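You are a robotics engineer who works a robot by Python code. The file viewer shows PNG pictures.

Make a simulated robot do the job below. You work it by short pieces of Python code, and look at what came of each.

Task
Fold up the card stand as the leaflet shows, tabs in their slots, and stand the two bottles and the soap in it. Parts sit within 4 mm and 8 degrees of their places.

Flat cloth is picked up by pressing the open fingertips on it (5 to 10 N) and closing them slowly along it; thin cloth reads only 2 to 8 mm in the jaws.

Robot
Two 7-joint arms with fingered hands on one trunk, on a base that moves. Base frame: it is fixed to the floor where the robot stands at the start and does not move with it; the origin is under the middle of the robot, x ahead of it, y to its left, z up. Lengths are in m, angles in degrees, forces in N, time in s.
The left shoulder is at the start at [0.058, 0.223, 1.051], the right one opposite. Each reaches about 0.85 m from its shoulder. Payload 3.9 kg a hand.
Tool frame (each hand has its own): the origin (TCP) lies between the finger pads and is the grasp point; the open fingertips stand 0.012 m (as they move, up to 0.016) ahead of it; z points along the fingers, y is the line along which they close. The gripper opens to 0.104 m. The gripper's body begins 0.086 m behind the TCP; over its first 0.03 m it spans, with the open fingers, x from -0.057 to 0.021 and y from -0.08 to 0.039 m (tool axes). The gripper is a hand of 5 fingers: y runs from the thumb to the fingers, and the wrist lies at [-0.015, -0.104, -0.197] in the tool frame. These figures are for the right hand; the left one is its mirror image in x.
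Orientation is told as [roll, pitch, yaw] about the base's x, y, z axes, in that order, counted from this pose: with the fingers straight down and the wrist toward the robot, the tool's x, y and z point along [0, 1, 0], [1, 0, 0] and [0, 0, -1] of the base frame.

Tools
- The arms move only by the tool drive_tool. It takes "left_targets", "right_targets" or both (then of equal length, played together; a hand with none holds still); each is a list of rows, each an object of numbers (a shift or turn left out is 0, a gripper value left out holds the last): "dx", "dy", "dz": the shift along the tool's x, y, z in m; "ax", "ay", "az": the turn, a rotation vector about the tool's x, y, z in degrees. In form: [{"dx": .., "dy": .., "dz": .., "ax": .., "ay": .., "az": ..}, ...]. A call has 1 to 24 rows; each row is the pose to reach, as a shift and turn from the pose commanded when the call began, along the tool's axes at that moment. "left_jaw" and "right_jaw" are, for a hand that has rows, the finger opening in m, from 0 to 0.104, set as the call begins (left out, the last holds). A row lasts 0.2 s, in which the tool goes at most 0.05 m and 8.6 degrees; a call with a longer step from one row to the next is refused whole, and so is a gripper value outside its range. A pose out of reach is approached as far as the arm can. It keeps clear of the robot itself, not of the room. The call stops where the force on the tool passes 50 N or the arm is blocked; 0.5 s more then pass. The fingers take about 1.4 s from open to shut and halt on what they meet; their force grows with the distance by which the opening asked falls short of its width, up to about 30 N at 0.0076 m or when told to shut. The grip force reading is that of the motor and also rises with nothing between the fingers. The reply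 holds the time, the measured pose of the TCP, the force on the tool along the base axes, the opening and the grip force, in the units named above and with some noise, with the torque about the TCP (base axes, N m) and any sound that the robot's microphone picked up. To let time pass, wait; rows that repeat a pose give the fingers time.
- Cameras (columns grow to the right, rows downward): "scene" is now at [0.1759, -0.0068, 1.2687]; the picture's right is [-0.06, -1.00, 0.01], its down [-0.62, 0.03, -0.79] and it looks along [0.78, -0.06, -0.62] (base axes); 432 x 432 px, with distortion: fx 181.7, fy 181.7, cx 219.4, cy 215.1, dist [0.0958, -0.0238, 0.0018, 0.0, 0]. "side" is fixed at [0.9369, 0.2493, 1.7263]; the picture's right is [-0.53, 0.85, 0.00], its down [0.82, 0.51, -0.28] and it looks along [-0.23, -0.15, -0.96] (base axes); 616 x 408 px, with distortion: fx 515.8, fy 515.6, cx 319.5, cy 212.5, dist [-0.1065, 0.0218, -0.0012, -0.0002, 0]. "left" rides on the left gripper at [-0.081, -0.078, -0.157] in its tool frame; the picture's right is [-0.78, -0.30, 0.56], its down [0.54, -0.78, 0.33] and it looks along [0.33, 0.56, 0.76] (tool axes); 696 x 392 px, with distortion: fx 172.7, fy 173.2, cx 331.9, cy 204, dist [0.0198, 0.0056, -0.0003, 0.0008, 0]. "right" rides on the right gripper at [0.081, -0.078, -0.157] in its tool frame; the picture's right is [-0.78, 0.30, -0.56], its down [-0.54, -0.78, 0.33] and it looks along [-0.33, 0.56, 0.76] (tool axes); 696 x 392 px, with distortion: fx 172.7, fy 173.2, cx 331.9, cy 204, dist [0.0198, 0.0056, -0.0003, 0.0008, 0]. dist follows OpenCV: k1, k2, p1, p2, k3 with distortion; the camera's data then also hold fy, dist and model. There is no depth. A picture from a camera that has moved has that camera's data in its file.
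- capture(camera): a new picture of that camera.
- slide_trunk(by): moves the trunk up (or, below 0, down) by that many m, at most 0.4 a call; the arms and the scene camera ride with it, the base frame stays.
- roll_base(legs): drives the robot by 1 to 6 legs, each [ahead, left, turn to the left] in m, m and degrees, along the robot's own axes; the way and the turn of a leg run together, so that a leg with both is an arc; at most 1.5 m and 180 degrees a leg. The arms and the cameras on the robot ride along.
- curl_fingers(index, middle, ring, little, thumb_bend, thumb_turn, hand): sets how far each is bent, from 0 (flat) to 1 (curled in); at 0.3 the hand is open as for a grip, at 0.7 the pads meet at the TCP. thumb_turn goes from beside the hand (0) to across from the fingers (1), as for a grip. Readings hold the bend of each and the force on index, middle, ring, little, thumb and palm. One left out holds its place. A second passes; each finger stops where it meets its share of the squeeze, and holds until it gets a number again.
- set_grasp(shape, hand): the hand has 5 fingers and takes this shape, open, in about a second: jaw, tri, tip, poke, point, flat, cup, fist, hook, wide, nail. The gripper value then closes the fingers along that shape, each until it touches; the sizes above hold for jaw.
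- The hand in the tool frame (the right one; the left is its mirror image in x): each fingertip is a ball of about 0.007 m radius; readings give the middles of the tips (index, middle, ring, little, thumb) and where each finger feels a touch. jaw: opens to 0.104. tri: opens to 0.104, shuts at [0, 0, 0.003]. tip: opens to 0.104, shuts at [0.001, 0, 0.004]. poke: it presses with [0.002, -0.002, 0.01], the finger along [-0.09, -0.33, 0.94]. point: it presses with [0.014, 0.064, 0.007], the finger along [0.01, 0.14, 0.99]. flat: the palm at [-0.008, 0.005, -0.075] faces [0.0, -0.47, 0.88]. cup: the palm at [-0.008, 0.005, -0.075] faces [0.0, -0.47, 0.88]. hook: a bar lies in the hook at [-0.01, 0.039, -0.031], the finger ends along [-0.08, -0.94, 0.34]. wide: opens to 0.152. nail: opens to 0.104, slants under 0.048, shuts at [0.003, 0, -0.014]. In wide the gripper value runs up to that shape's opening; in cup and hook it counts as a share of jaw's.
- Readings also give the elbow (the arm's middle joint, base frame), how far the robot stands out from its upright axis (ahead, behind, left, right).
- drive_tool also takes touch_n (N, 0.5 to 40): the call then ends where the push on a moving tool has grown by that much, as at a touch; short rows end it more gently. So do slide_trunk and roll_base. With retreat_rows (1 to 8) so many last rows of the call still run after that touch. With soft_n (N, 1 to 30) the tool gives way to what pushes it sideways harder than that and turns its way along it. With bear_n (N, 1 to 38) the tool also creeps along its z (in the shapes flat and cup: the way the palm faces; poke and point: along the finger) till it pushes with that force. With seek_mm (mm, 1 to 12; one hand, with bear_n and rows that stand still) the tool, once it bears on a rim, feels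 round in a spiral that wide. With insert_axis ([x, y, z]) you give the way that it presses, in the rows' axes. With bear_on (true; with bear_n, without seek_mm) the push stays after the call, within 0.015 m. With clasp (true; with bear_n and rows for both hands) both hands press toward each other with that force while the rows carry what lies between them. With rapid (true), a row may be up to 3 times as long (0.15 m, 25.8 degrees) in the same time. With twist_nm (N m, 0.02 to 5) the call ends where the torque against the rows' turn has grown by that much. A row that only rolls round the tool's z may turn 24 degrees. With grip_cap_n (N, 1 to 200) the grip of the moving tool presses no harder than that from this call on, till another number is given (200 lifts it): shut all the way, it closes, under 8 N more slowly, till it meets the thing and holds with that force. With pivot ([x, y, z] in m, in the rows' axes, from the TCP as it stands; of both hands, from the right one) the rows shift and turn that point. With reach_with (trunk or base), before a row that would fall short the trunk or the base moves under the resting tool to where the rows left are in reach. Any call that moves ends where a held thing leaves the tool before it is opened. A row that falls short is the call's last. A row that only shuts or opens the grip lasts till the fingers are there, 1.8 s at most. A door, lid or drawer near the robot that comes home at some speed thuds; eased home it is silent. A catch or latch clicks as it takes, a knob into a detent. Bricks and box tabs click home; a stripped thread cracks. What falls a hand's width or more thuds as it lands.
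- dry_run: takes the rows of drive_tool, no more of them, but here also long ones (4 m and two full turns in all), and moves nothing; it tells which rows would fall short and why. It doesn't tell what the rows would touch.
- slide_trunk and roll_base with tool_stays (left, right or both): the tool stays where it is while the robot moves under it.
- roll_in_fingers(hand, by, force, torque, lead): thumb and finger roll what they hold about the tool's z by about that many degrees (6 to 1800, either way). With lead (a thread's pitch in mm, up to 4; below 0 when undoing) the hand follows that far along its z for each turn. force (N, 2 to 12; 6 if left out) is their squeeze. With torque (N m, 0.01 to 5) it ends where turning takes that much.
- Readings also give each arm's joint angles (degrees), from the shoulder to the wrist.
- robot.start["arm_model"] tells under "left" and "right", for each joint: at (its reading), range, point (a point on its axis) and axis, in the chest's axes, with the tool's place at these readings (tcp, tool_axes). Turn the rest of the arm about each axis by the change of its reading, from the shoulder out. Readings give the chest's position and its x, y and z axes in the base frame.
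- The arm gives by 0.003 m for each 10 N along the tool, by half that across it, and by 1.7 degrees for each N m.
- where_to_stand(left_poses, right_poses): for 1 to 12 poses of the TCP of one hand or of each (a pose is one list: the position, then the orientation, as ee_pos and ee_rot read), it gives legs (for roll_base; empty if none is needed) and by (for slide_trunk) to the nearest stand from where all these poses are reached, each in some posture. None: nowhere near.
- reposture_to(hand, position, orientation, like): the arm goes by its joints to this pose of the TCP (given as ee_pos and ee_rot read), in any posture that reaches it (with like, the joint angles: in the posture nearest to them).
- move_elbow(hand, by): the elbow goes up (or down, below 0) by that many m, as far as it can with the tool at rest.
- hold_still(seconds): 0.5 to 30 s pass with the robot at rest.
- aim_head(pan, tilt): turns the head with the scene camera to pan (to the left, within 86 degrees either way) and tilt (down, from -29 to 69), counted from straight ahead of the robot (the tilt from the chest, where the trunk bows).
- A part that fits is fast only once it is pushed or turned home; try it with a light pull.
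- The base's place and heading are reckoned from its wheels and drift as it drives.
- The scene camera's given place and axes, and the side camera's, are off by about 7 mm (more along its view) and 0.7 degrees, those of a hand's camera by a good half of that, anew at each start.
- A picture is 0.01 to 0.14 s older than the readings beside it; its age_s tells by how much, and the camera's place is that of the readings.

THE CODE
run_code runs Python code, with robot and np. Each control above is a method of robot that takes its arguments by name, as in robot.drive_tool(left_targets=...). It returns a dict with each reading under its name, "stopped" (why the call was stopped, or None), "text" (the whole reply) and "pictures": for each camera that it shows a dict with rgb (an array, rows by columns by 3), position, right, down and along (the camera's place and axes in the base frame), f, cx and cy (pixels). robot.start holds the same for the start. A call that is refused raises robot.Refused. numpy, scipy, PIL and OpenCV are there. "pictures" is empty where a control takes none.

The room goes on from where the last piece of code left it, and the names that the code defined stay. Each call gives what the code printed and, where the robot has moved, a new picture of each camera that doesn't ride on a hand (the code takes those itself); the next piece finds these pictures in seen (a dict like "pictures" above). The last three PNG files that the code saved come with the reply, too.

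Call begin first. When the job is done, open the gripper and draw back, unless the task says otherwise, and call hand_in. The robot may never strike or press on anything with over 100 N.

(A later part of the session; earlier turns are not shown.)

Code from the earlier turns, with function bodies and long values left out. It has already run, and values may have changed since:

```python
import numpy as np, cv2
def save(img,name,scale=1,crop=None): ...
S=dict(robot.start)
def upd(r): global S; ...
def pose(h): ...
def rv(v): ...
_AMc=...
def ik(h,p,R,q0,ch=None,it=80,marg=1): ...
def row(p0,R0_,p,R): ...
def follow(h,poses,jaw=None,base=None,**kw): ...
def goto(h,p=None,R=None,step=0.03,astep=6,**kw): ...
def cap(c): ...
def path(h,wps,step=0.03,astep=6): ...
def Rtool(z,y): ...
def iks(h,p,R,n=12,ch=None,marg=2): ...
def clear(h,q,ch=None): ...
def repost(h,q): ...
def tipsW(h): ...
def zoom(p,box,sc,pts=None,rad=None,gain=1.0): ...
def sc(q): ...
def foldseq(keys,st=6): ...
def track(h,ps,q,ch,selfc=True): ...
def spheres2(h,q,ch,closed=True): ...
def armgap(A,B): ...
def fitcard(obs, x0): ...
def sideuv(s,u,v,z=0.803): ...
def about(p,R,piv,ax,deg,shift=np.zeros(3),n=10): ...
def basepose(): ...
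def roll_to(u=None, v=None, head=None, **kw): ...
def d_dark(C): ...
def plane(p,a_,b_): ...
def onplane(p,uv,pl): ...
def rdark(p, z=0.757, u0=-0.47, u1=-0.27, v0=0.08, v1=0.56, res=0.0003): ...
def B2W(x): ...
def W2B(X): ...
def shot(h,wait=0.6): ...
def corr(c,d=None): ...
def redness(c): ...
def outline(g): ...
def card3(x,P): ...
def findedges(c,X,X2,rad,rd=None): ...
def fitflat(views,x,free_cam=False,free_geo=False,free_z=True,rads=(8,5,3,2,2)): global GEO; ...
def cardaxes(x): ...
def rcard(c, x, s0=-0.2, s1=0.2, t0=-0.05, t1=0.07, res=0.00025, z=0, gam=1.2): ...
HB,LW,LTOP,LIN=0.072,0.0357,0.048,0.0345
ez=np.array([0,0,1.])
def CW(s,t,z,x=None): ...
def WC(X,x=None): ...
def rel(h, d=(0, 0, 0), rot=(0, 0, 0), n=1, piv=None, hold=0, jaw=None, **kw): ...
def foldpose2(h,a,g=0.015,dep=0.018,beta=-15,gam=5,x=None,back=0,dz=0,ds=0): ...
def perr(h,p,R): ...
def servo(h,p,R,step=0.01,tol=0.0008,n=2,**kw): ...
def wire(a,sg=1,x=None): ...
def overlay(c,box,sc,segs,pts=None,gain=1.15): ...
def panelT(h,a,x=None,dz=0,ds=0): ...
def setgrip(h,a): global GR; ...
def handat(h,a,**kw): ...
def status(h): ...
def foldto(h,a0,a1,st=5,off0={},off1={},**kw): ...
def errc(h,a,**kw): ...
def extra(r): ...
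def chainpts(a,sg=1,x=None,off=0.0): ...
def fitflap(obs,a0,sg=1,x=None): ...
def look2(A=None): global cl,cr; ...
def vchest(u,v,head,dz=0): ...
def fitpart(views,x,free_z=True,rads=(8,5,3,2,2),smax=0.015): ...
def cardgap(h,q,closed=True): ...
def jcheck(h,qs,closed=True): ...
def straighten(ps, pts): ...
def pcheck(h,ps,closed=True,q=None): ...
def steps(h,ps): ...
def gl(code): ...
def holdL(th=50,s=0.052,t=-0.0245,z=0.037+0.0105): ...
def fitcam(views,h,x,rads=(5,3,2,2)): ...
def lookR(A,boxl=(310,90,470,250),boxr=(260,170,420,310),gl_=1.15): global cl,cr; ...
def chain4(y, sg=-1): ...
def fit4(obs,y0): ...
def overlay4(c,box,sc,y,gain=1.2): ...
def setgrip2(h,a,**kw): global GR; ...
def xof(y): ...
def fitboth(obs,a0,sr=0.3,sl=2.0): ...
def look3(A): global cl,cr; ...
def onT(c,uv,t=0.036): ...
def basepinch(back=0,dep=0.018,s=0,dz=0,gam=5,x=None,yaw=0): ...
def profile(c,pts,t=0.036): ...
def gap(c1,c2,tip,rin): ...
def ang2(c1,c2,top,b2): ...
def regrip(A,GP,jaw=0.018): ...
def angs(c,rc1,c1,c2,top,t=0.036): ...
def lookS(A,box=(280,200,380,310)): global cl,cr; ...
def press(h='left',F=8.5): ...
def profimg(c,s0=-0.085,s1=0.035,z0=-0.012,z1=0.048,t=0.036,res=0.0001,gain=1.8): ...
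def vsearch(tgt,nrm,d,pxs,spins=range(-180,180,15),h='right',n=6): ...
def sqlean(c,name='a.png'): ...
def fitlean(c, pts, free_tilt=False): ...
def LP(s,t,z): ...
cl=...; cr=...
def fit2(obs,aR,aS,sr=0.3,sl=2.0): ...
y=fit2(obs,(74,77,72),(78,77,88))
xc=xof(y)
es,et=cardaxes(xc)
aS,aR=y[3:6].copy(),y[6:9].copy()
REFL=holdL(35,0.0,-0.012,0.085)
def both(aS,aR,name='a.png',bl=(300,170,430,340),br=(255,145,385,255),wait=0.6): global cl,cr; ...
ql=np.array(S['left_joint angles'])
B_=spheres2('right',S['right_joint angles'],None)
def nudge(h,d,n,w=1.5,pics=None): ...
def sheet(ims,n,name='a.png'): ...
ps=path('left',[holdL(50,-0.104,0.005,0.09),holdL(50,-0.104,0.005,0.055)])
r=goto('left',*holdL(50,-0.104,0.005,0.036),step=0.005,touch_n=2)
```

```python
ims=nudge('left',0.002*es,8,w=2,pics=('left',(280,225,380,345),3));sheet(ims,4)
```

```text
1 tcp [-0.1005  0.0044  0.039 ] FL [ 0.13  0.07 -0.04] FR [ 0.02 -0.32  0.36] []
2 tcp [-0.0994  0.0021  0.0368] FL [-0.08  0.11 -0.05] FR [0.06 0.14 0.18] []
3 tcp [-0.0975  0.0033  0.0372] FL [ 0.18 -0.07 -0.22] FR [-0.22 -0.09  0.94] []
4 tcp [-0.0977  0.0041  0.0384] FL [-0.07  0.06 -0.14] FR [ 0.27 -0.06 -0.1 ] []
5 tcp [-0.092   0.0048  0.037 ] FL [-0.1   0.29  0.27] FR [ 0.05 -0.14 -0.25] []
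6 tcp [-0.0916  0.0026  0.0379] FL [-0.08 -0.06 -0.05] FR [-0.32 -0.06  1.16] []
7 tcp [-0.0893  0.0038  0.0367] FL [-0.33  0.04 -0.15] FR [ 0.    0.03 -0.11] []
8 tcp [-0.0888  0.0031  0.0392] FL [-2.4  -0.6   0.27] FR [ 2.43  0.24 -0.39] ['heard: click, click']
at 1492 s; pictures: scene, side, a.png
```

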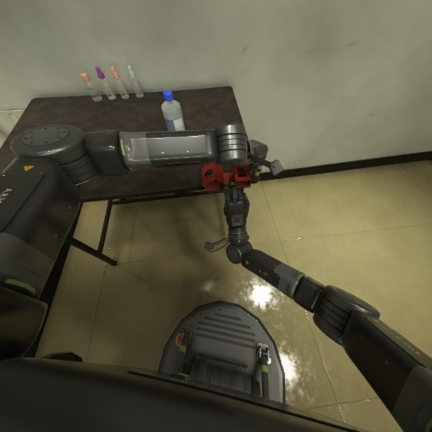

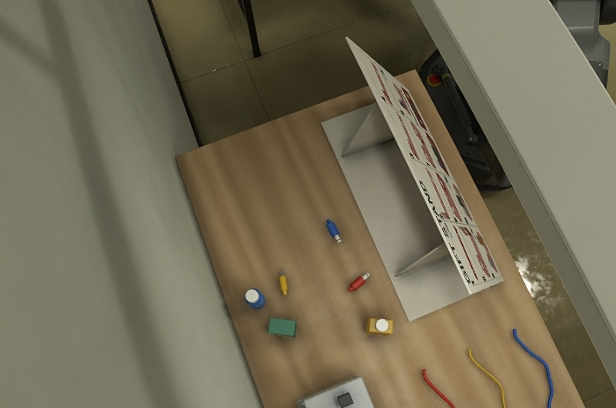

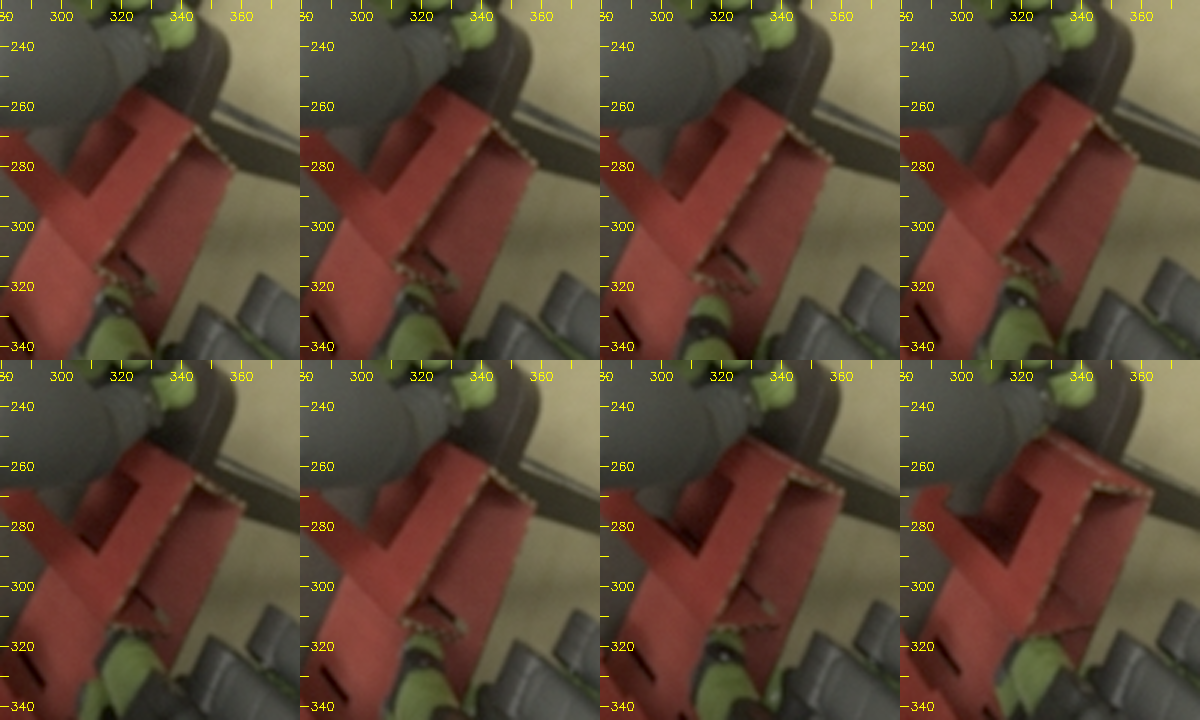

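```python
r=rel('left',-0.008*es,n=2);extra(r)
ims=[];ims2=[]
for k in range(12):
    r=upd(robot.hold_still(seconds=0.5));c=cap('left');c2=cap('right')
    ims.append(zoom(corr(c),(280,245,380,365),2,gain=1.4));ims2.append(zoom(corr(c2),(260,150,380,260),2,gain=1.8))
    print(S['clock'],np.array(S['right_fingertips'])[[0,1,4]].tolist(),S['right_finger forces'],S['right_mean force'],[l for l in r['text'].split('\n') if 'heard' in l])
sheet(ims,6);sheet(ims2,6,'b.png')
```

```text
[]
1494.0 [[0.0102, 0.0041, 0.0037], [-0.0078, 0.0049, 0.0043], [-0.0024, -0.006, 0.0018]] [9.8, 11.3, 0.0, 0.1, 20.4, 0.0] [-0.32, -0.18, 0.78] []
1494.9 [[0.0089, 0.0044, 0.0044], [-0.0078, 0.0049, 0.0043], [-0.0024, -0.006, 0.0018]] [9.4, 10.9, 0.0, 0.0, 20.2, 0.0] [-0.19, 0.18, 0.62] []
1495.8 [[0.0089, 0.0044, 0.0044], [-0.0078, 0.0049, 0.0043], [-0.0008, -0.0058, 0.0017]] [8.9, 10.3, 0.0, 0.1, 19.2, 0.0] [-0.33, 0.31, 0.52] []
1496.7 [[0.0039, 0.0052, 0.0041], [-0.0083, 0.0041, 0.0043], [-0.0008, -0.0058, 0.0017]] [10.7, 10.3, 0.0, 0.0, 19.6, 0.0] [0.53, 0.32, 0.18] []
1497.6 [[0.0097, 0.0038, 0.0044], [-0.0058, 0.0036, 0.0035], [0.0019, -0.0071, 0.0029]] [10.6, 9.9, 0.0, 0.1, 20.7, 0.1] [0.0, -0.22, 0.48] []
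1498.5 [[0.0064, 0.0054, 0.0033], [-0.0095, 0.0042, 0.0042], [0.0009, -0.0051, 0.0016]] [9.3, 11.1, 0.1, 0.1, 19.9, 0.0] [0.08, -0.15, 0.6] []
1499.4 [[0.0096, 0.0054, 0.0036], [-0.0095, 0.0042, 0.0042], [0.001, -0.0067, 0.0022]] [9.1, 11.1, 0.0, 0.0, 19.7, 0.0] [-0.12, -0.01, 0.4] []
1500.3 [[0.0095, 0.0043, 0.0045], [-0.0101, 0.0038, 0.0033], [0.001, -0.0067, 0.0022]] [10.6, 9.5, 0.0, 0.0, 20.1, 0.1] [0.34, -0.43, -0.1] []
1501.2 [[0.0095, 0.0043, 0.0045], [-0.0101, 0.0038, 0.0033], [0.001, -0.0067, 0.0022]] [10.4, 9.5, 0.0, 0.0, 20.0, 0.0] [0.16, -0.11, -0.07] []
1502.1 [[0.0095, 0.0043, 0.0045], [-0.0101, 0.0038, 0.0033], [0.001, -0.0067, 0.0022]] [10.5, 9.5, 0.0, 0.0, 20.1, 0.0] [-0.24, 0.18, -0.16] []
1503.0 [[0.0095, 0.0043, 0.0045], [-0.0101, 0.0038, 0.0033], [0.001, -0.0067, 0.0022]] [11.7, 9.8, 0.0, 0.1, 21.4, 0.0] [0.05, -0.21, -0.16] []
1503.9 [[0.011, 0.0047, 0.0037], [-0.0093, 0.006, 0.0038], [0.001, -0.0067, 0.0022]] [11.8, 9.9, 0.0, 0.0, 21.5, 0.0] [-0.22, 0.03, 0.15] []
at 1504 s; pictures: scene, side, a.png, b.png
```

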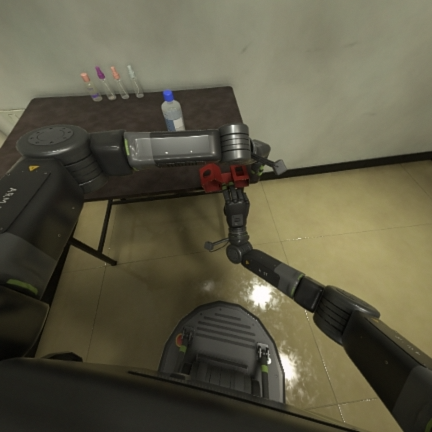

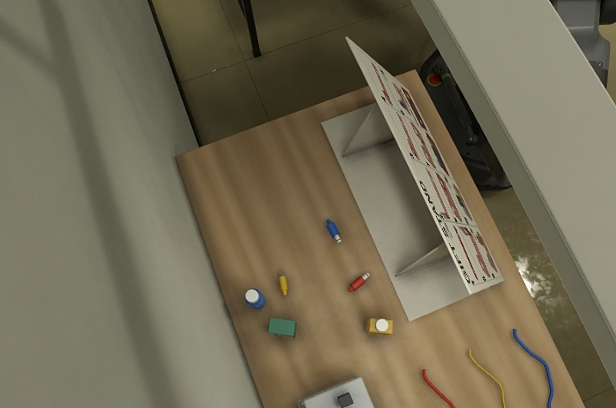

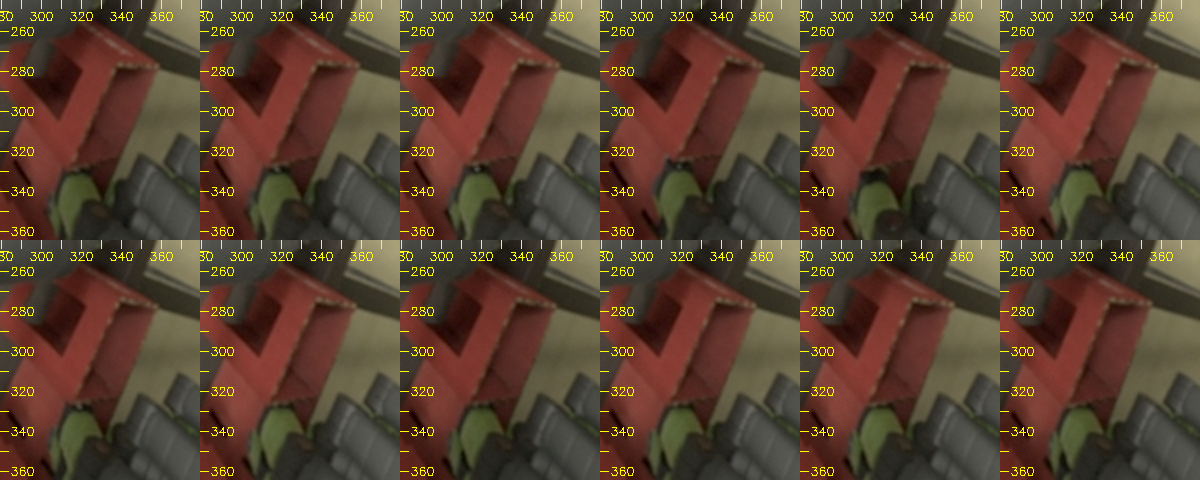

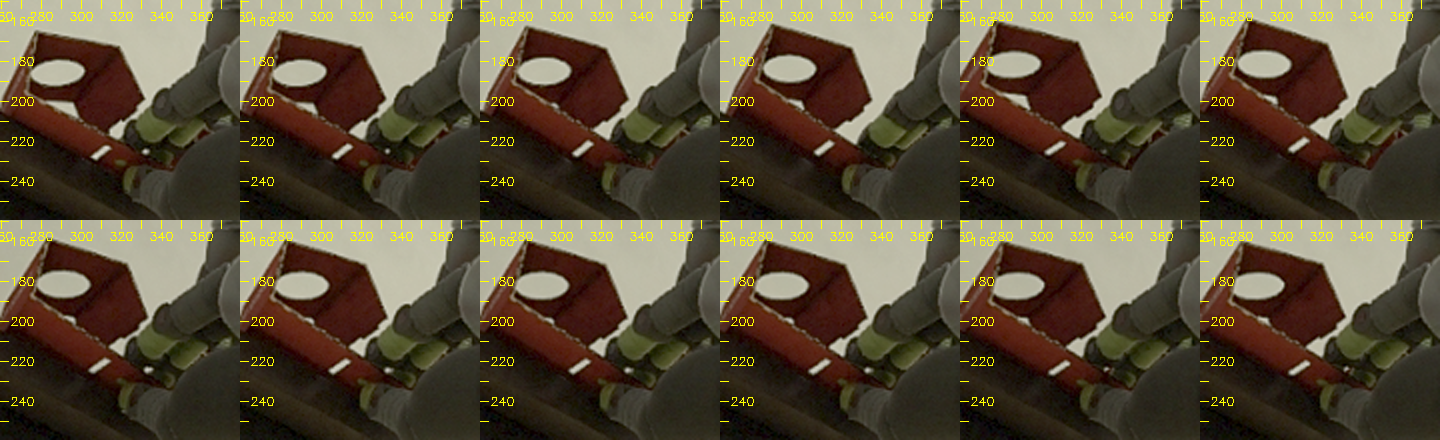

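```python
r=rel('right',(0,0,0),n=1,hold=2,jaw=0.0,grip_cap_n=6);extra(r)
for k in range(10):
    r=upd(robot.hold_still(seconds=1.0))
    print(S['clock'],np.array(S['right_fingertips'])[[0,1,4]].tolist(),S['right_finger forces'],S['right_mean force'],[l for l in r['text'].split('\n') if 'heard' in l])
print(_AMc['right'][5])
GPr=dict(beta=0,g=0.020,dep=0.018)
keys=[(74,78,75),(72,90,108),(50,108,114),(30,120,123),(60,100,115),(98,80,123),(88,82,98)]
ps=[foldpose2('left',a,**GPr) for a in foldseq(keys,8)]
sol=iks('right',*ps[0],n=30);print(len(sol))
for q in sol:
    q=q[0] if isinstance(q,tuple) else q
    em,m,sm,Q=track('right',ps,np.array(q),None)
    print(np.round(q),round(em,4),round(m,1),round(sm,3),len(Q),np.round(clear('right',q),3))
```

```text
[]
1508.5 [[0.0089, 0.004, 0.0042], [-0.008, 0.005, 0.0051], [-0.0007, -0.009, 0.0027]] [3.8, 2.1, 0.1, 0.0, 5.6, 0.1] [0.04, -0.08, 0.29] []
1509.6 [[0.0089, 0.004, 0.0042], [-0.008, 0.005, 0.0051], [-0.0001, -0.0083, 0.0023]] [3.7, 2.0, 0.1, 0.0, 5.4, 0.1] [-0.08, -0.06, 0.12] []
1510.7 [[0.0089, 0.004, 0.0042], [-0.008, 0.005, 0.0051], [-0.0001, -0.0083, 0.0023]] [3.6, 2.0, 0.0, 0.0, 5.5, 0.0] [0.12, -0.1, 0.25] []
1511.8 [[0.0089, 0.004, 0.0042], [-0.0089, 0.0042, 0.0051], [0.0004, -0.0074, 0.0025]] [3.2, 2.9, 0.0, 0.0, 6.3, 0.0] [-0.09, 0.03, -0.12] []
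1512.9 [[0.0089, 0.004, 0.0042], [-0.0089, 0.0042, 0.0051], [0.0004, -0.0074, 0.0025]] [3.3, 2.9, 0.1, 0.0, 6.1, 0.1] [-0.05, 0.02, 0.01] []
1514.0 [[0.0089, 0.004, 0.0042], [-0.0089, 0.0042, 0.0051], [0.0004, -0.0074, 0.0025]] [3.2, 2.9, 0.0, 0.1, 6.2, 0.0] [-0.15, 0.01, -0.07] []
1515.0 [[0.0089, 0.004, 0.0042], [-0.0089, 0.0042, 0.0051], [0.0004, -0.0074, 0.0025]] [3.1, 2.9, 0.0, 0.0, 6.2, 0.0] [-0.17, -0.12, -0.2] []
1516.1 [[0.0083, 0.0047, 0.004], [-0.0079, 0.0046, 0.0044], [0.0004, -0.0074, 0.0025]] [2.5, 3.4, 0.0, 0.0, 5.8, 0.0] [0.11, -0.08, -0.07] []
1517.2 [[0.0083, 0.0047, 0.004], [-0.0079, 0.0046, 0.0044], [0.0004, -0.0074, 0.0025]] [2.5, 3.3, 0.0, 0.0, 5.8, 0.0] [-0.09, -0.07, 0.11] []
1518.3 [[0.0083, 0.0047, 0.004], [-0.0079, 0.0046, 0.0044], [0.0004, -0.0074, 0.0025]] [2.4, 3.3, 0.0, 0.0, 5.7, 0.1] [0.45, -0.01, 0.12] []
[[ -66.  170.]
 [ -23.  147.]
 [-147.  147.]
 [   2.  144.]
 [-164.  164.]
 [-115.  115.]
 [-172.  172.]]
20
Traceback (most recent call last):
  File "code244", line 12, in <module>
    em,m,sm,Q=track('right',ps,np.array(q),None)
              ~~~~~^^^^^^^^^^^^^^^^^^^^^^^^^^^^^
  File "code32", line 5, in track
    q,e=ik(h,p,R,q,ch,marg=0,it=12);em=max(em,e);m=min(m,np.min(q-rg[:,0]),np.min(rg[:,1]-q));Q.append(q)
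        ~~^^^^^^^^^^^^^^^^^^^^^^^^^
ValueError: operands could not be broadcast together with shapes (5,) (7,) (7,)
at 1518 s; pictures: scene, side
```

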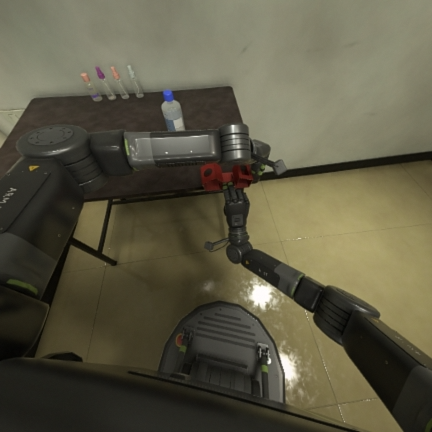

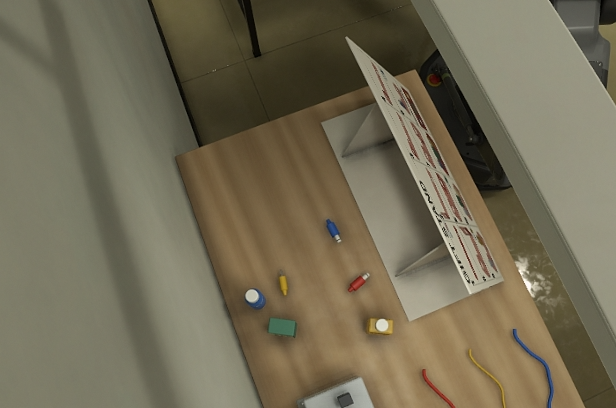

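```python
print(sol[0])
ql=np.array(S['left_joint angles']);qh,e=ik('left',*holdL(35,-0.046,-0.0275),ql,None,marg=0);print(qh.round(),e);Bh=spheres2('left',qh,None)
good=[]
for s_ in sol:
    q=[a for a in s_ if np.size(a)==7][0]
    em,m,sm,Q=track('right',ps,np.array(q),None)
    if em<0.003:
        print(np.round(q),round(m,1),round(sm,3),np.min([clear('right',q_) for q_ in Q[::3]],0).round(3),round(min(armgap(spheres2('right',q_,None),Bh) for q_ in Q[::3]),3),Q.min(0).round(),Q.max(0).round());good.append(np.array(q))
```

```text
(array([ 0.6311,  0.5719,  0.8815, -0.0059,  0.0434]), array([  33.9237,  -11.3061,  -64.954 ,   61.4112, -100.9281,  -84.6018,  156.7755]))
[ 93.  32. -92.  90.  64. -43.  29.] 1.8411697863962788e-05
[ 44.  -8. -82.  61.  97.  96. -24.] 1.2 -0.002 [ 0.585  0.529  0.828 -0.006  0.028] 0.042 [ 33. -22. -82.  59.  97.  90. -24.] [ 44.  -8. -58.  77. 122.  97.   9.]
at 1518 s; pictures: none, as the robot has not moved
```

```python
def topR(th,tilt=0.0):
    yd=rv([0,0,th])@(-es);return Rtool(-ez+yd*tilt,yd)
ql=np.array(S['left_joint angles'])
for (s_,t_) in[(-0.048,0),(-0.02,-0.05),(0,-0.10),(0.048,0)]:
    for sgn in(1,-1):
        q=ql.copy();q,e=ik('left',CW(s_,t_,0.035),topR(35),q,None,marg=0);last=None
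        for th in range(35,35+sgn*230,sgn*5):
            q2,e=ik('left',CW(s_,t_,0.035),topR(th),q,None,marg=3)
            c_=clear('left',q2)
            if e>0.001 or np.abs(q2-q).max()>20 or min(c_)<0.0:break
            q=q2;last=(th,q.round().tolist(),np.round(c_,3).tolist())
        print(s_,t_,last)
```

```text
-0.048 0 (185, [98.0, -20.0, -114.0, 21.0, 92.0, -112.0, 147.0], [0.387, 0.347, 0.698, 0.025, 0.119])
-0.048 0 (-60, [92.0, -2.0, -81.0, 21.0, 114.0, -100.0, -109.0], [0.387, 0.347, 0.698, 0.027, 0.155])
-0.02 -0.05 (175, [93.0, -18.0, -87.0, 14.0, 56.0, -110.0, 129.0], [0.387, 0.347, 0.698, 0.025, 0.123])
-0.02 -0.05 (-40, [93.0, 1.0, -79.0, 16.0, 114.0, -93.0, -101.0], [0.387, 0.347, 0.698, 0.025, 0.162])
0 -0.1 (160, [94.0, -15.0, -94.0, 12.0, 58.0, -99.0, 112.0], [0.387, 0.347, 0.698, 0.025, 0.127])
0 -0.1 (-15, [92.0, 8.0, -77.0, 22.0, 112.0, -80.0, -81.0], [0.387, 0.347, 0.698, 0.025, 0.178])
0.048 0 (210, [112.0, -6.0, -144.0, 45.0, 135.0, -102.0, 169.0], [0.387, 0.347, 0.698, 0.026, 0.138])
0.048 0 (-120, [102.0, -1.0, -122.0, 31.0, 128.0, -112.0, -166.0], [0.387, 0.347, 0.698, 0.027, 0.156])
at 1518 s; pictures: none, as the robot has not moved
```

```python
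r=rel('right',(0,0,-0.002),n=2,hold=1);extra(r)
r=rel('left',(0,0,0.055),n=4);extra(r)
ps=path('left',[(CW(-0.048,-0.003,0.095),topR(0))]);Q=pcheck('left',ps)
r=follow('left',ps,jaw=0.066);extra(r)
both((90,90,90),aR,'a.png',bl=(280,170,440,340),wait=1.0)
print(S['left_fingertips'],S['left_joint angles'])
ps=[(CW(0,-0.01*np.sin(np.radians(th)),0.042)+0.048*(rv([0,0,th])@(-es)),topR(th)) for th in range(0,181,6)]
Q=pcheck('left',ps);print(Q[::5].round())
save(rcard(cl,xc,s0=-0.1,s1=0.1,t0=-0.06,t1=0.06,res=0.0002,z=0.0357,gam=1.0),'b.png')
```

```text
[]
[]
left 9 err 0.0001 marg 46.8 clear [0.387 0.347 0.675 0.082 0.211] card 0.075 arm 0.069 q [ 94.  26. -80.  75. 100. -62. -29.]
[]
t 1525.9 FL [-0.3   0.03  0.16] FR [-0.09 -0.11 -0.2 ] R tcp [-0.0002  0.021   0.0014] []
[[-0.0077, 0.0394, 0.004], [0.0088, 0.0399, 0.0034], [0.0247, -0.0074, -0.0556], [0.036, -0.0079, -0.0609], [0.0007, -0.0414, 0.0038]] [93.9, 25.7, -79.8, 76.1, 99.7, -62.6, -28.3]
left 31 err 0.0001 marg 0.0 clear [0.387 0.347 0.671 0.032 0.175] card -0.007 arm 0.031 q [ 100.    8. -101.   64.   83. -115.  159.]
[[  89.   26.  -82.   76.   97.  -58.  -30.]
 [  93.   28.  -89.   83.   76.  -51.   13.]
 [  94.   27.  -91.   86.   56.  -61.   53.]
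 [  94.   23.  -92.   86.   48.  -80.   83.]
 [  93.   18.  -90.   81.   49.  -99.  107.]
 [  91.   13.  -86.   73.   54. -115.  129.]
 [ 100.    8. -101.   64.   83. -115.  159.]]
at 1526 s; pictures: scene, side, a.png, b.png
```

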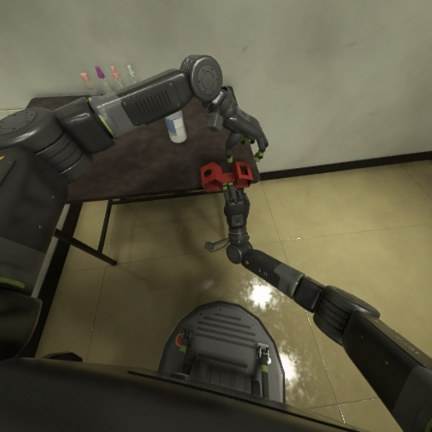

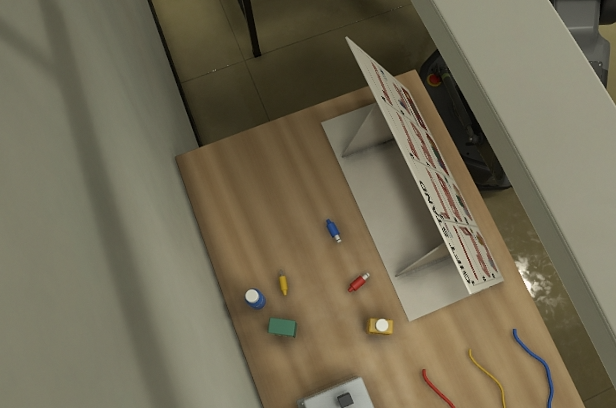

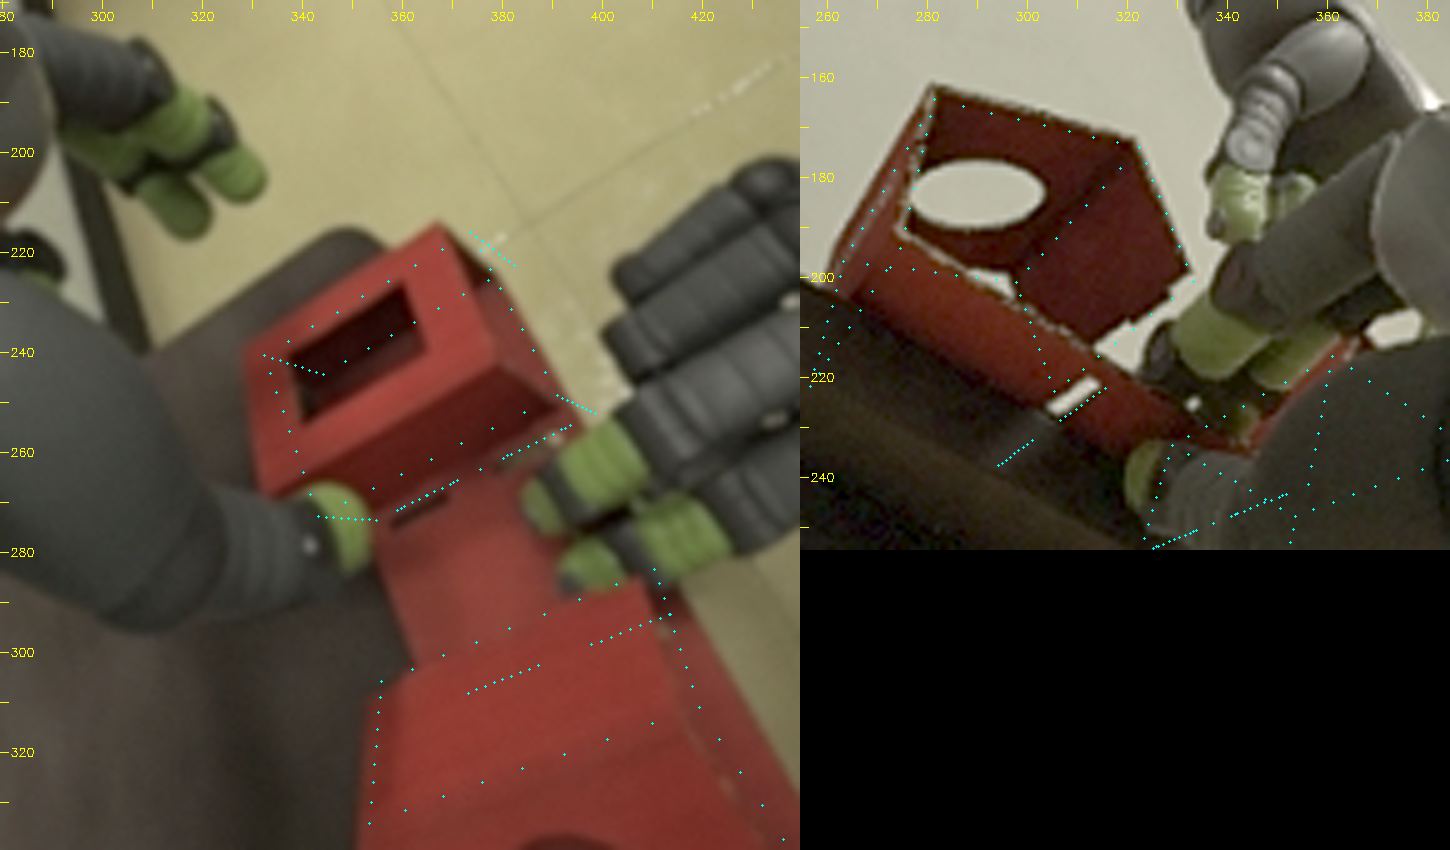

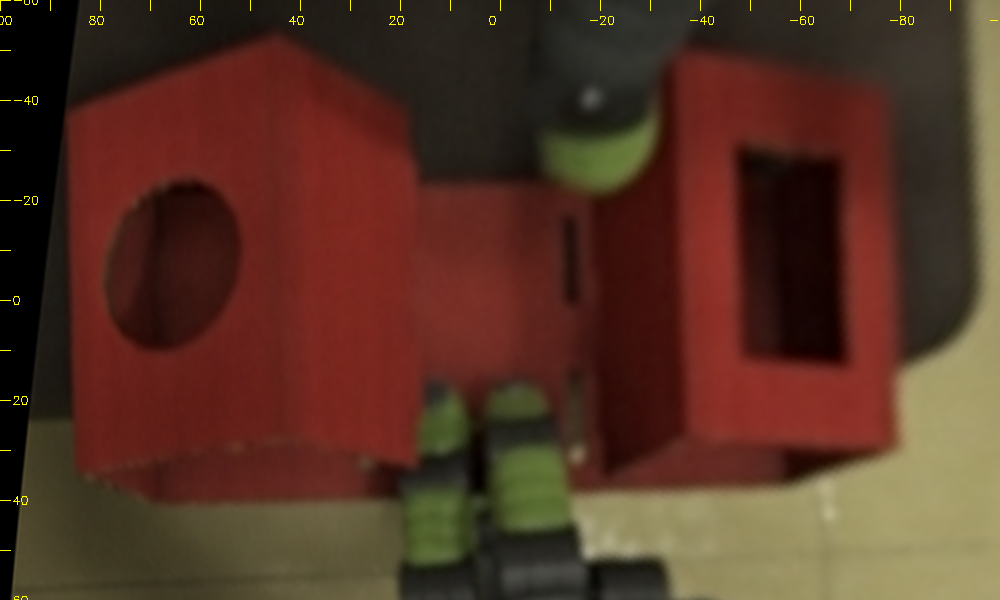

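```python
r=rel('right',(0,0,-0.0012),n=1,hold=2)
r=goto('left',*holdL(60,-0.008,-0.022,0.08),step=0.015,jaw=0.0,grip_cap_n=8);extra(r)
both(aS,aR,'a.png',bl=(290,170,430,350),wait=1.0)
```

```text
[]
t 1530.2 FL [ 0.15 -0.33 -0.24] FR [-0.35 -0.06  0.45] R tcp [-0.0013  0.0205 -0.0004] []
at 1530 s; pictures: scene, side, a.png
```

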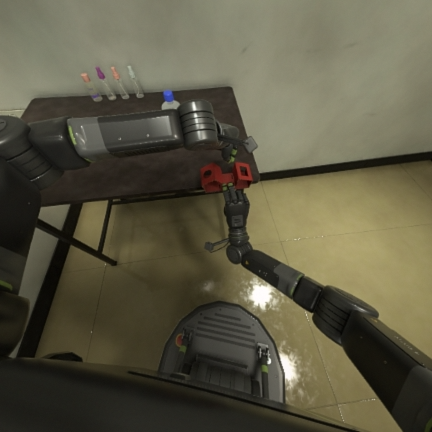

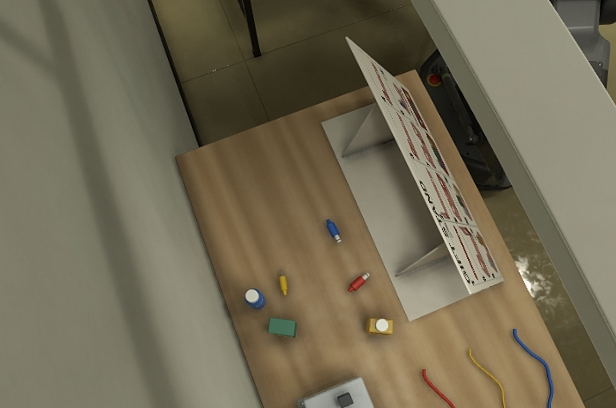

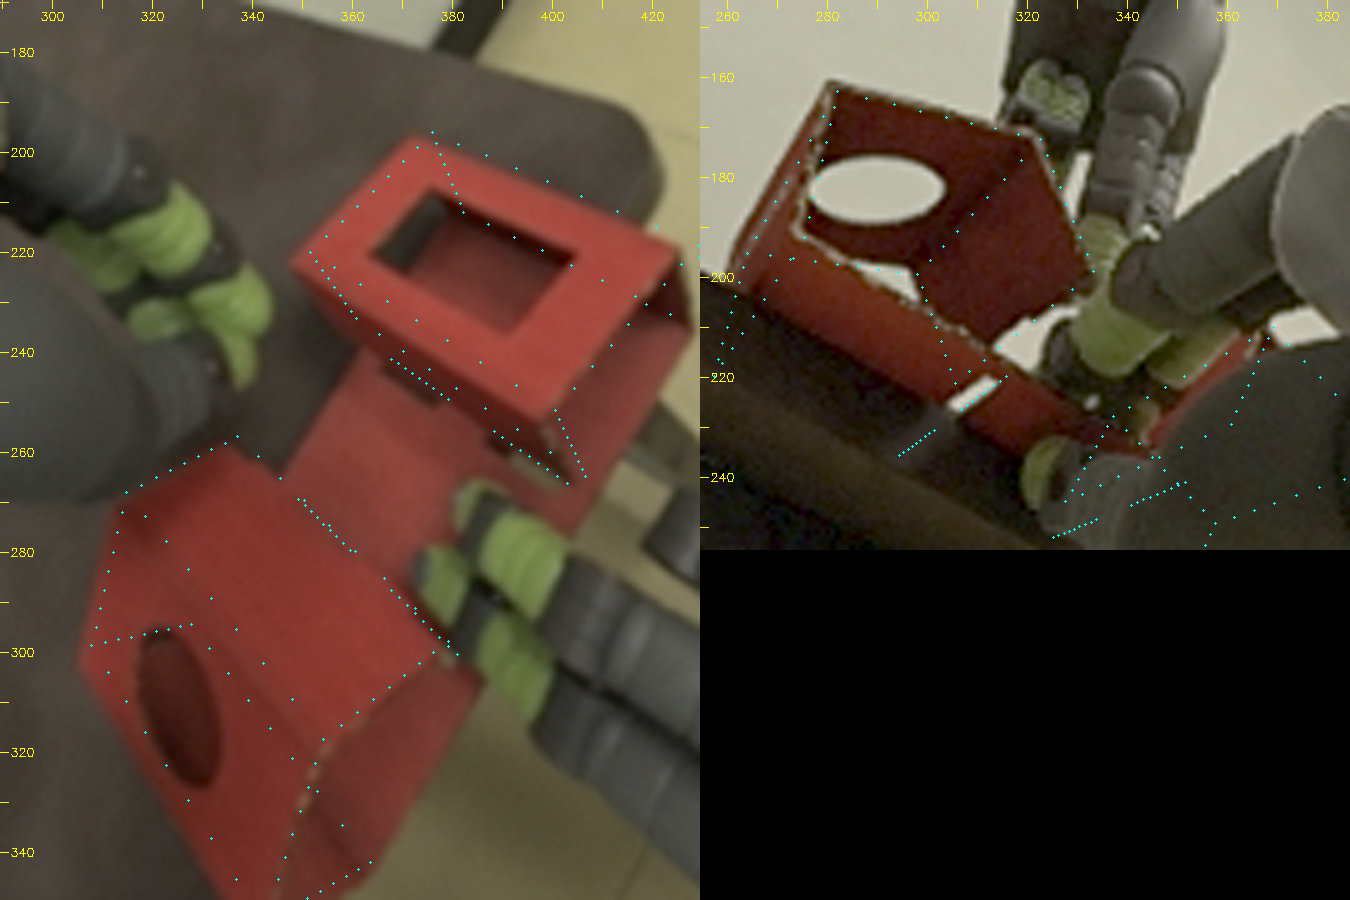

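```python
xc[:3]+=0.001*es
r=goto('left',*holdL(60,-0.008,-0.021,0.045),step=0.012)
r=goto('left',*holdL(60,-0.008,-0.021,0.0135),step=0.005,touch_n=2.5);extra(r)
print([WC(p_).round(4) for p_ in tipsW('left')[[0,1,4]]])
press(F=6);print([WC(p_).round(4) for p_ in tipsW('left')[[0,1,4]]])
both(aS,aR,'a.png',bl=(270,150,430,350),wait=1.0)
def toppinch(sg,a,x=0.020,dep=0.013,back=0,gam=5):
    e1=sg*es;ph=np.radians(np.cumsum(a[:2]));d=[np.cos(v)*e1+np.sin(v)*ez for v in ph]
    p=CW(0,0.036,-0.001)+HB*e1+LW*d[0]+x*d[1]-(dep-back)*et
    n=-np.sin(ph[1])*e1+np.cos(ph[1])*ez;gm=np.radians(gam)
    R=Rtool(-np.cos(gm)*et-np.sin(gm)*n,-n);return p-0.003*R[:,2],R
ps=[basepinch(back=0.05)]+path('right',[basepinch(back=0.05)])[:0]
ps=[basepinch(back=0.05),toppinch(1,(74,78),back=0.045),toppinch(1,(74,78),dep=0.017)]+[toppinch(1,a,dep=0.017) for a in foldseq([(74,78),(40,75),(5,70)],8)]
Q=pcheck('right',ps);print(Q.round()[[0,1,2,-1]])
```

```text
[]
[array([-0.0194, -0.0195,  0.0103]), array([-0.0041, -0.0263,  0.0108]), array([-0.0078, -0.0155,  0.011 ])]
press left [0.5 0.1 5.6] [-0.0083 -0.0195  0.0125]
[array([-0.0192, -0.0205,  0.0088]), array([-0.0031, -0.0277,  0.0093]), array([-0.0074, -0.0174,  0.01  ])]
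t 1539.1 FL [0.37 0.81 5.54] FR [ 0.26  0.35 -0.18] R tcp [-0.0022  0.0207 -0.0003] []
right 14 err 0.0002 marg 15.8 clear [ 0.643  0.594  0.886 -0.011  0.036] card -0.01 arm 0.013 q [  23.   -7.  -39.   96. -148.   34.   52.]
[[  34.    9.  -76.   70. -117.  -77.  133.]
 [  38.   13.  -77.   85. -118.  -54.  104.]
 [  43.    8.  -77.   75. -118.  -55.  111.]
 [  23.   -7.  -39.   96. -148.   34.   52.]]
at 1539 s; pictures: scene, side, a.png
```

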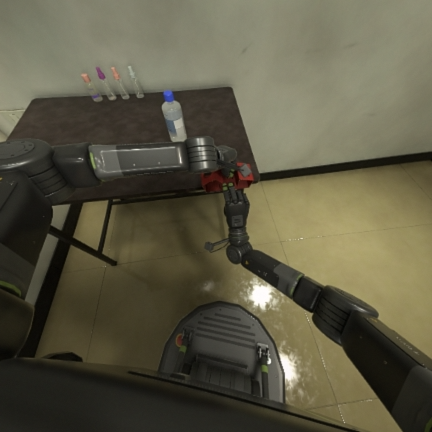

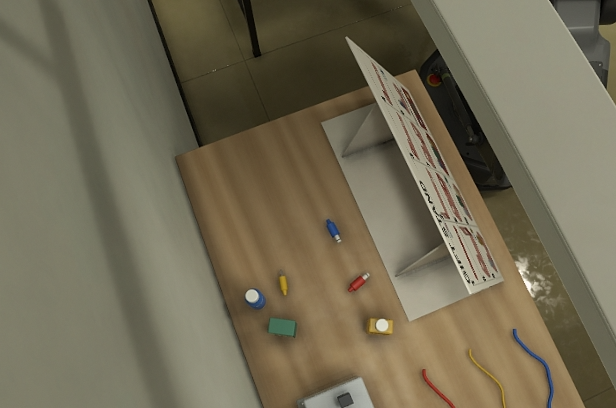

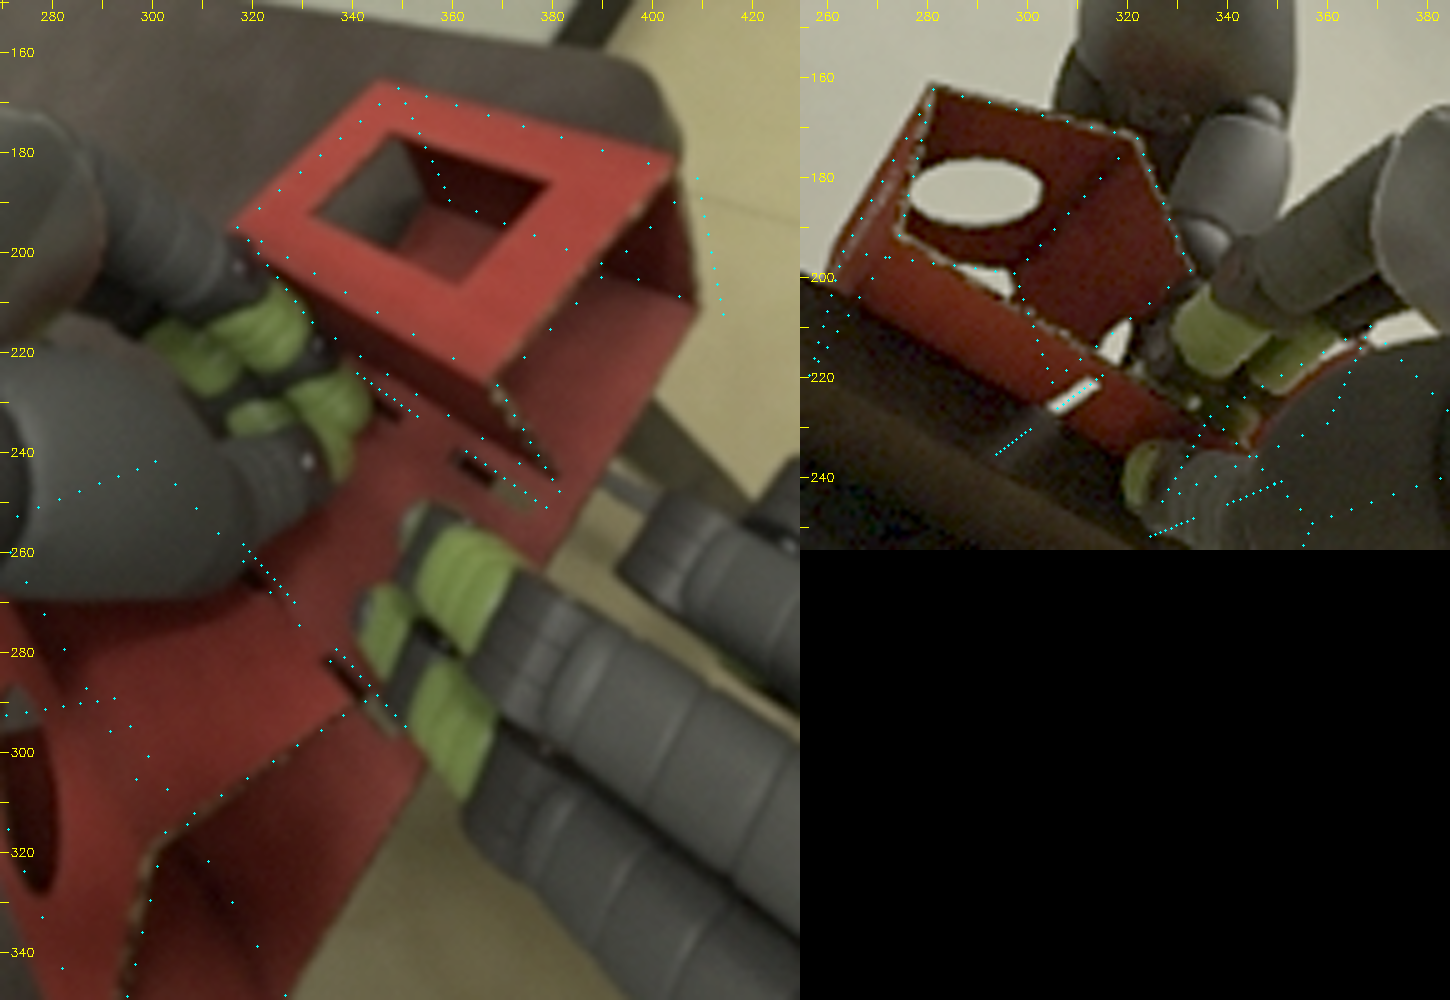

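```python
Bh=spheres2('left',S['left_joint angles'],None)
def agap(A_,B_):
    D=np.linalg.norm(A_[0][:,None]-B_[0][None],axis=2)-A_[1][:,None]-B_[1][None];i,j=np.unravel_index(D.argmin(),D.shape);return round(D[i,j],3),i,j,WC(A_[0][i]).round(3).tolist(),round(A_[1][i],3),WC(B_[0][j]).round(3).tolist(),round(B_[1][j],3)
for q in Q:print(agap(spheres2('right',q,None),Bh),np.round(clear('right',q),3)[3:])
```

```text
(np.float64(0.052), np.int64(0), np.int64(5), [0.008, 0.068, 0.003], np.float64(0.009), [0.006, 0.005, 0.045], np.float64(0.015)) [0.04 0.11]
(np.float64(0.039), np.int64(8), np.int64(27), [0.052, 0.124, 0.083], np.float64(0.014), [0.071, 0.106, 0.178], np.float64(0.045)) [0.038 0.128]
(np.float64(0.014), np.int64(8), np.int64(12), [0.052, 0.075, 0.084], np.float64(0.014), [0.046, 0.043, 0.148], np.float64(0.045)) [-0.011  0.122]
(np.float64(0.014), np.int64(8), np.int64(12), [0.052, 0.075, 0.084], np.float64(0.014), [0.046, 0.043, 0.148], np.float64(0.045)) [-0.011  0.122]
(np.float64(0.013), np.int64(8), np.int64(12), [0.063, 0.075, 0.085], np.float64(0.014), [0.046, 0.043, 0.148], np.float64(0.045)) [-0.011  0.129]
(np.float64(0.016), np.int64(8), np.int64(12), [0.073, 0.075, 0.086], np.float64(0.014), [0.046, 0.043, 0.148], np.float64(0.045)) [-0.007  0.135]
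(np.float64(0.021), np.int64(8), np.int64(12), [0.084, 0.075, 0.085], np.float64(0.014), [0.046, 0.043, 0.148], np.float64(0.045)) [-0.002  0.139]
(np.float64(0.026), np.int64(10), np.int64(27), [0.083, 0.109, 0.087], np.float64(0.02), [0.071, 0.106, 0.178], np.float64(0.045)) [0.003 0.141]
(np.float64(0.03), np.int64(10), np.int64(27), [0.094, 0.109, 0.086], np.float64(0.02), [0.071, 0.106, 0.178], np.float64(0.045)) [0.008 0.14 ]
(np.float64(0.037), np.int64(10), np.int64(27), [0.106, 0.109, 0.082], np.float64(0.02), [0.071, 0.106, 0.178], np.float64(0.045)) [0.014 0.129]
(np.float64(0.043), np.int64(3), np.int64(12), [0.082, 0.083, 0.068], np.float64(0.009), [0.046, 0.043, 0.148], np.float64(0.045)) [0.019 0.087]
(np.float64(0.048), np.int64(3), np.int64(12), [0.091, 0.083, 0.066], np.float64(0.009), [0.046, 0.043, 0.148], np.float64(0.045)) [0.019 0.059]
(np.float64(0.051), np.int64(11), np.int64(27), [0.082, 0.13, 0.045], np.float64(0.04), [0.071, 0.106, 0.178], np.float64(0.045)) [0.007 0.045]
(np.float64(0.047), np.int64(12), np.int64(27), [0.046, 0.161, 0.055], np.float64(0.045), [0.071, 0.106, 0.178], np.float64(0.045)) [-0.006  0.036]
at 1539 s; pictures: none, as the robot has not moved
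```

```python
r=rel('right',(0,0,0),n=1,hold=3,jaw=0.014);extra(r)
r=goto('right',*basepinch(back=0.045,dep=0.015),step=0.012);extra(r)
A=(74,77.7)
r=goto('right',*toppinch(1,A,back=0.04,dep=0.015),step=0.02,jaw=0.016);extra(r)
both(aS,aR,'a.png',bl=(240,200,400,390),br=(270,170,400,300));print([WC(p_).round(4) for p_ in tipsW('right')[[0,1,4]]])
```

```text
[]
[]
[]
t 1544.4 FL [0.75 0.77 5.49] FR [-0.07 -0.07 -0.13] R tcp [0.0634 0.0627 0.0417] []
[array([0.0793, 0.0595, 0.0513]), array([0.0637, 0.0595, 0.0592]), array([0.0554, 0.0582, 0.0283])]
at 1544 s; pictures: scene, side, a.png
```

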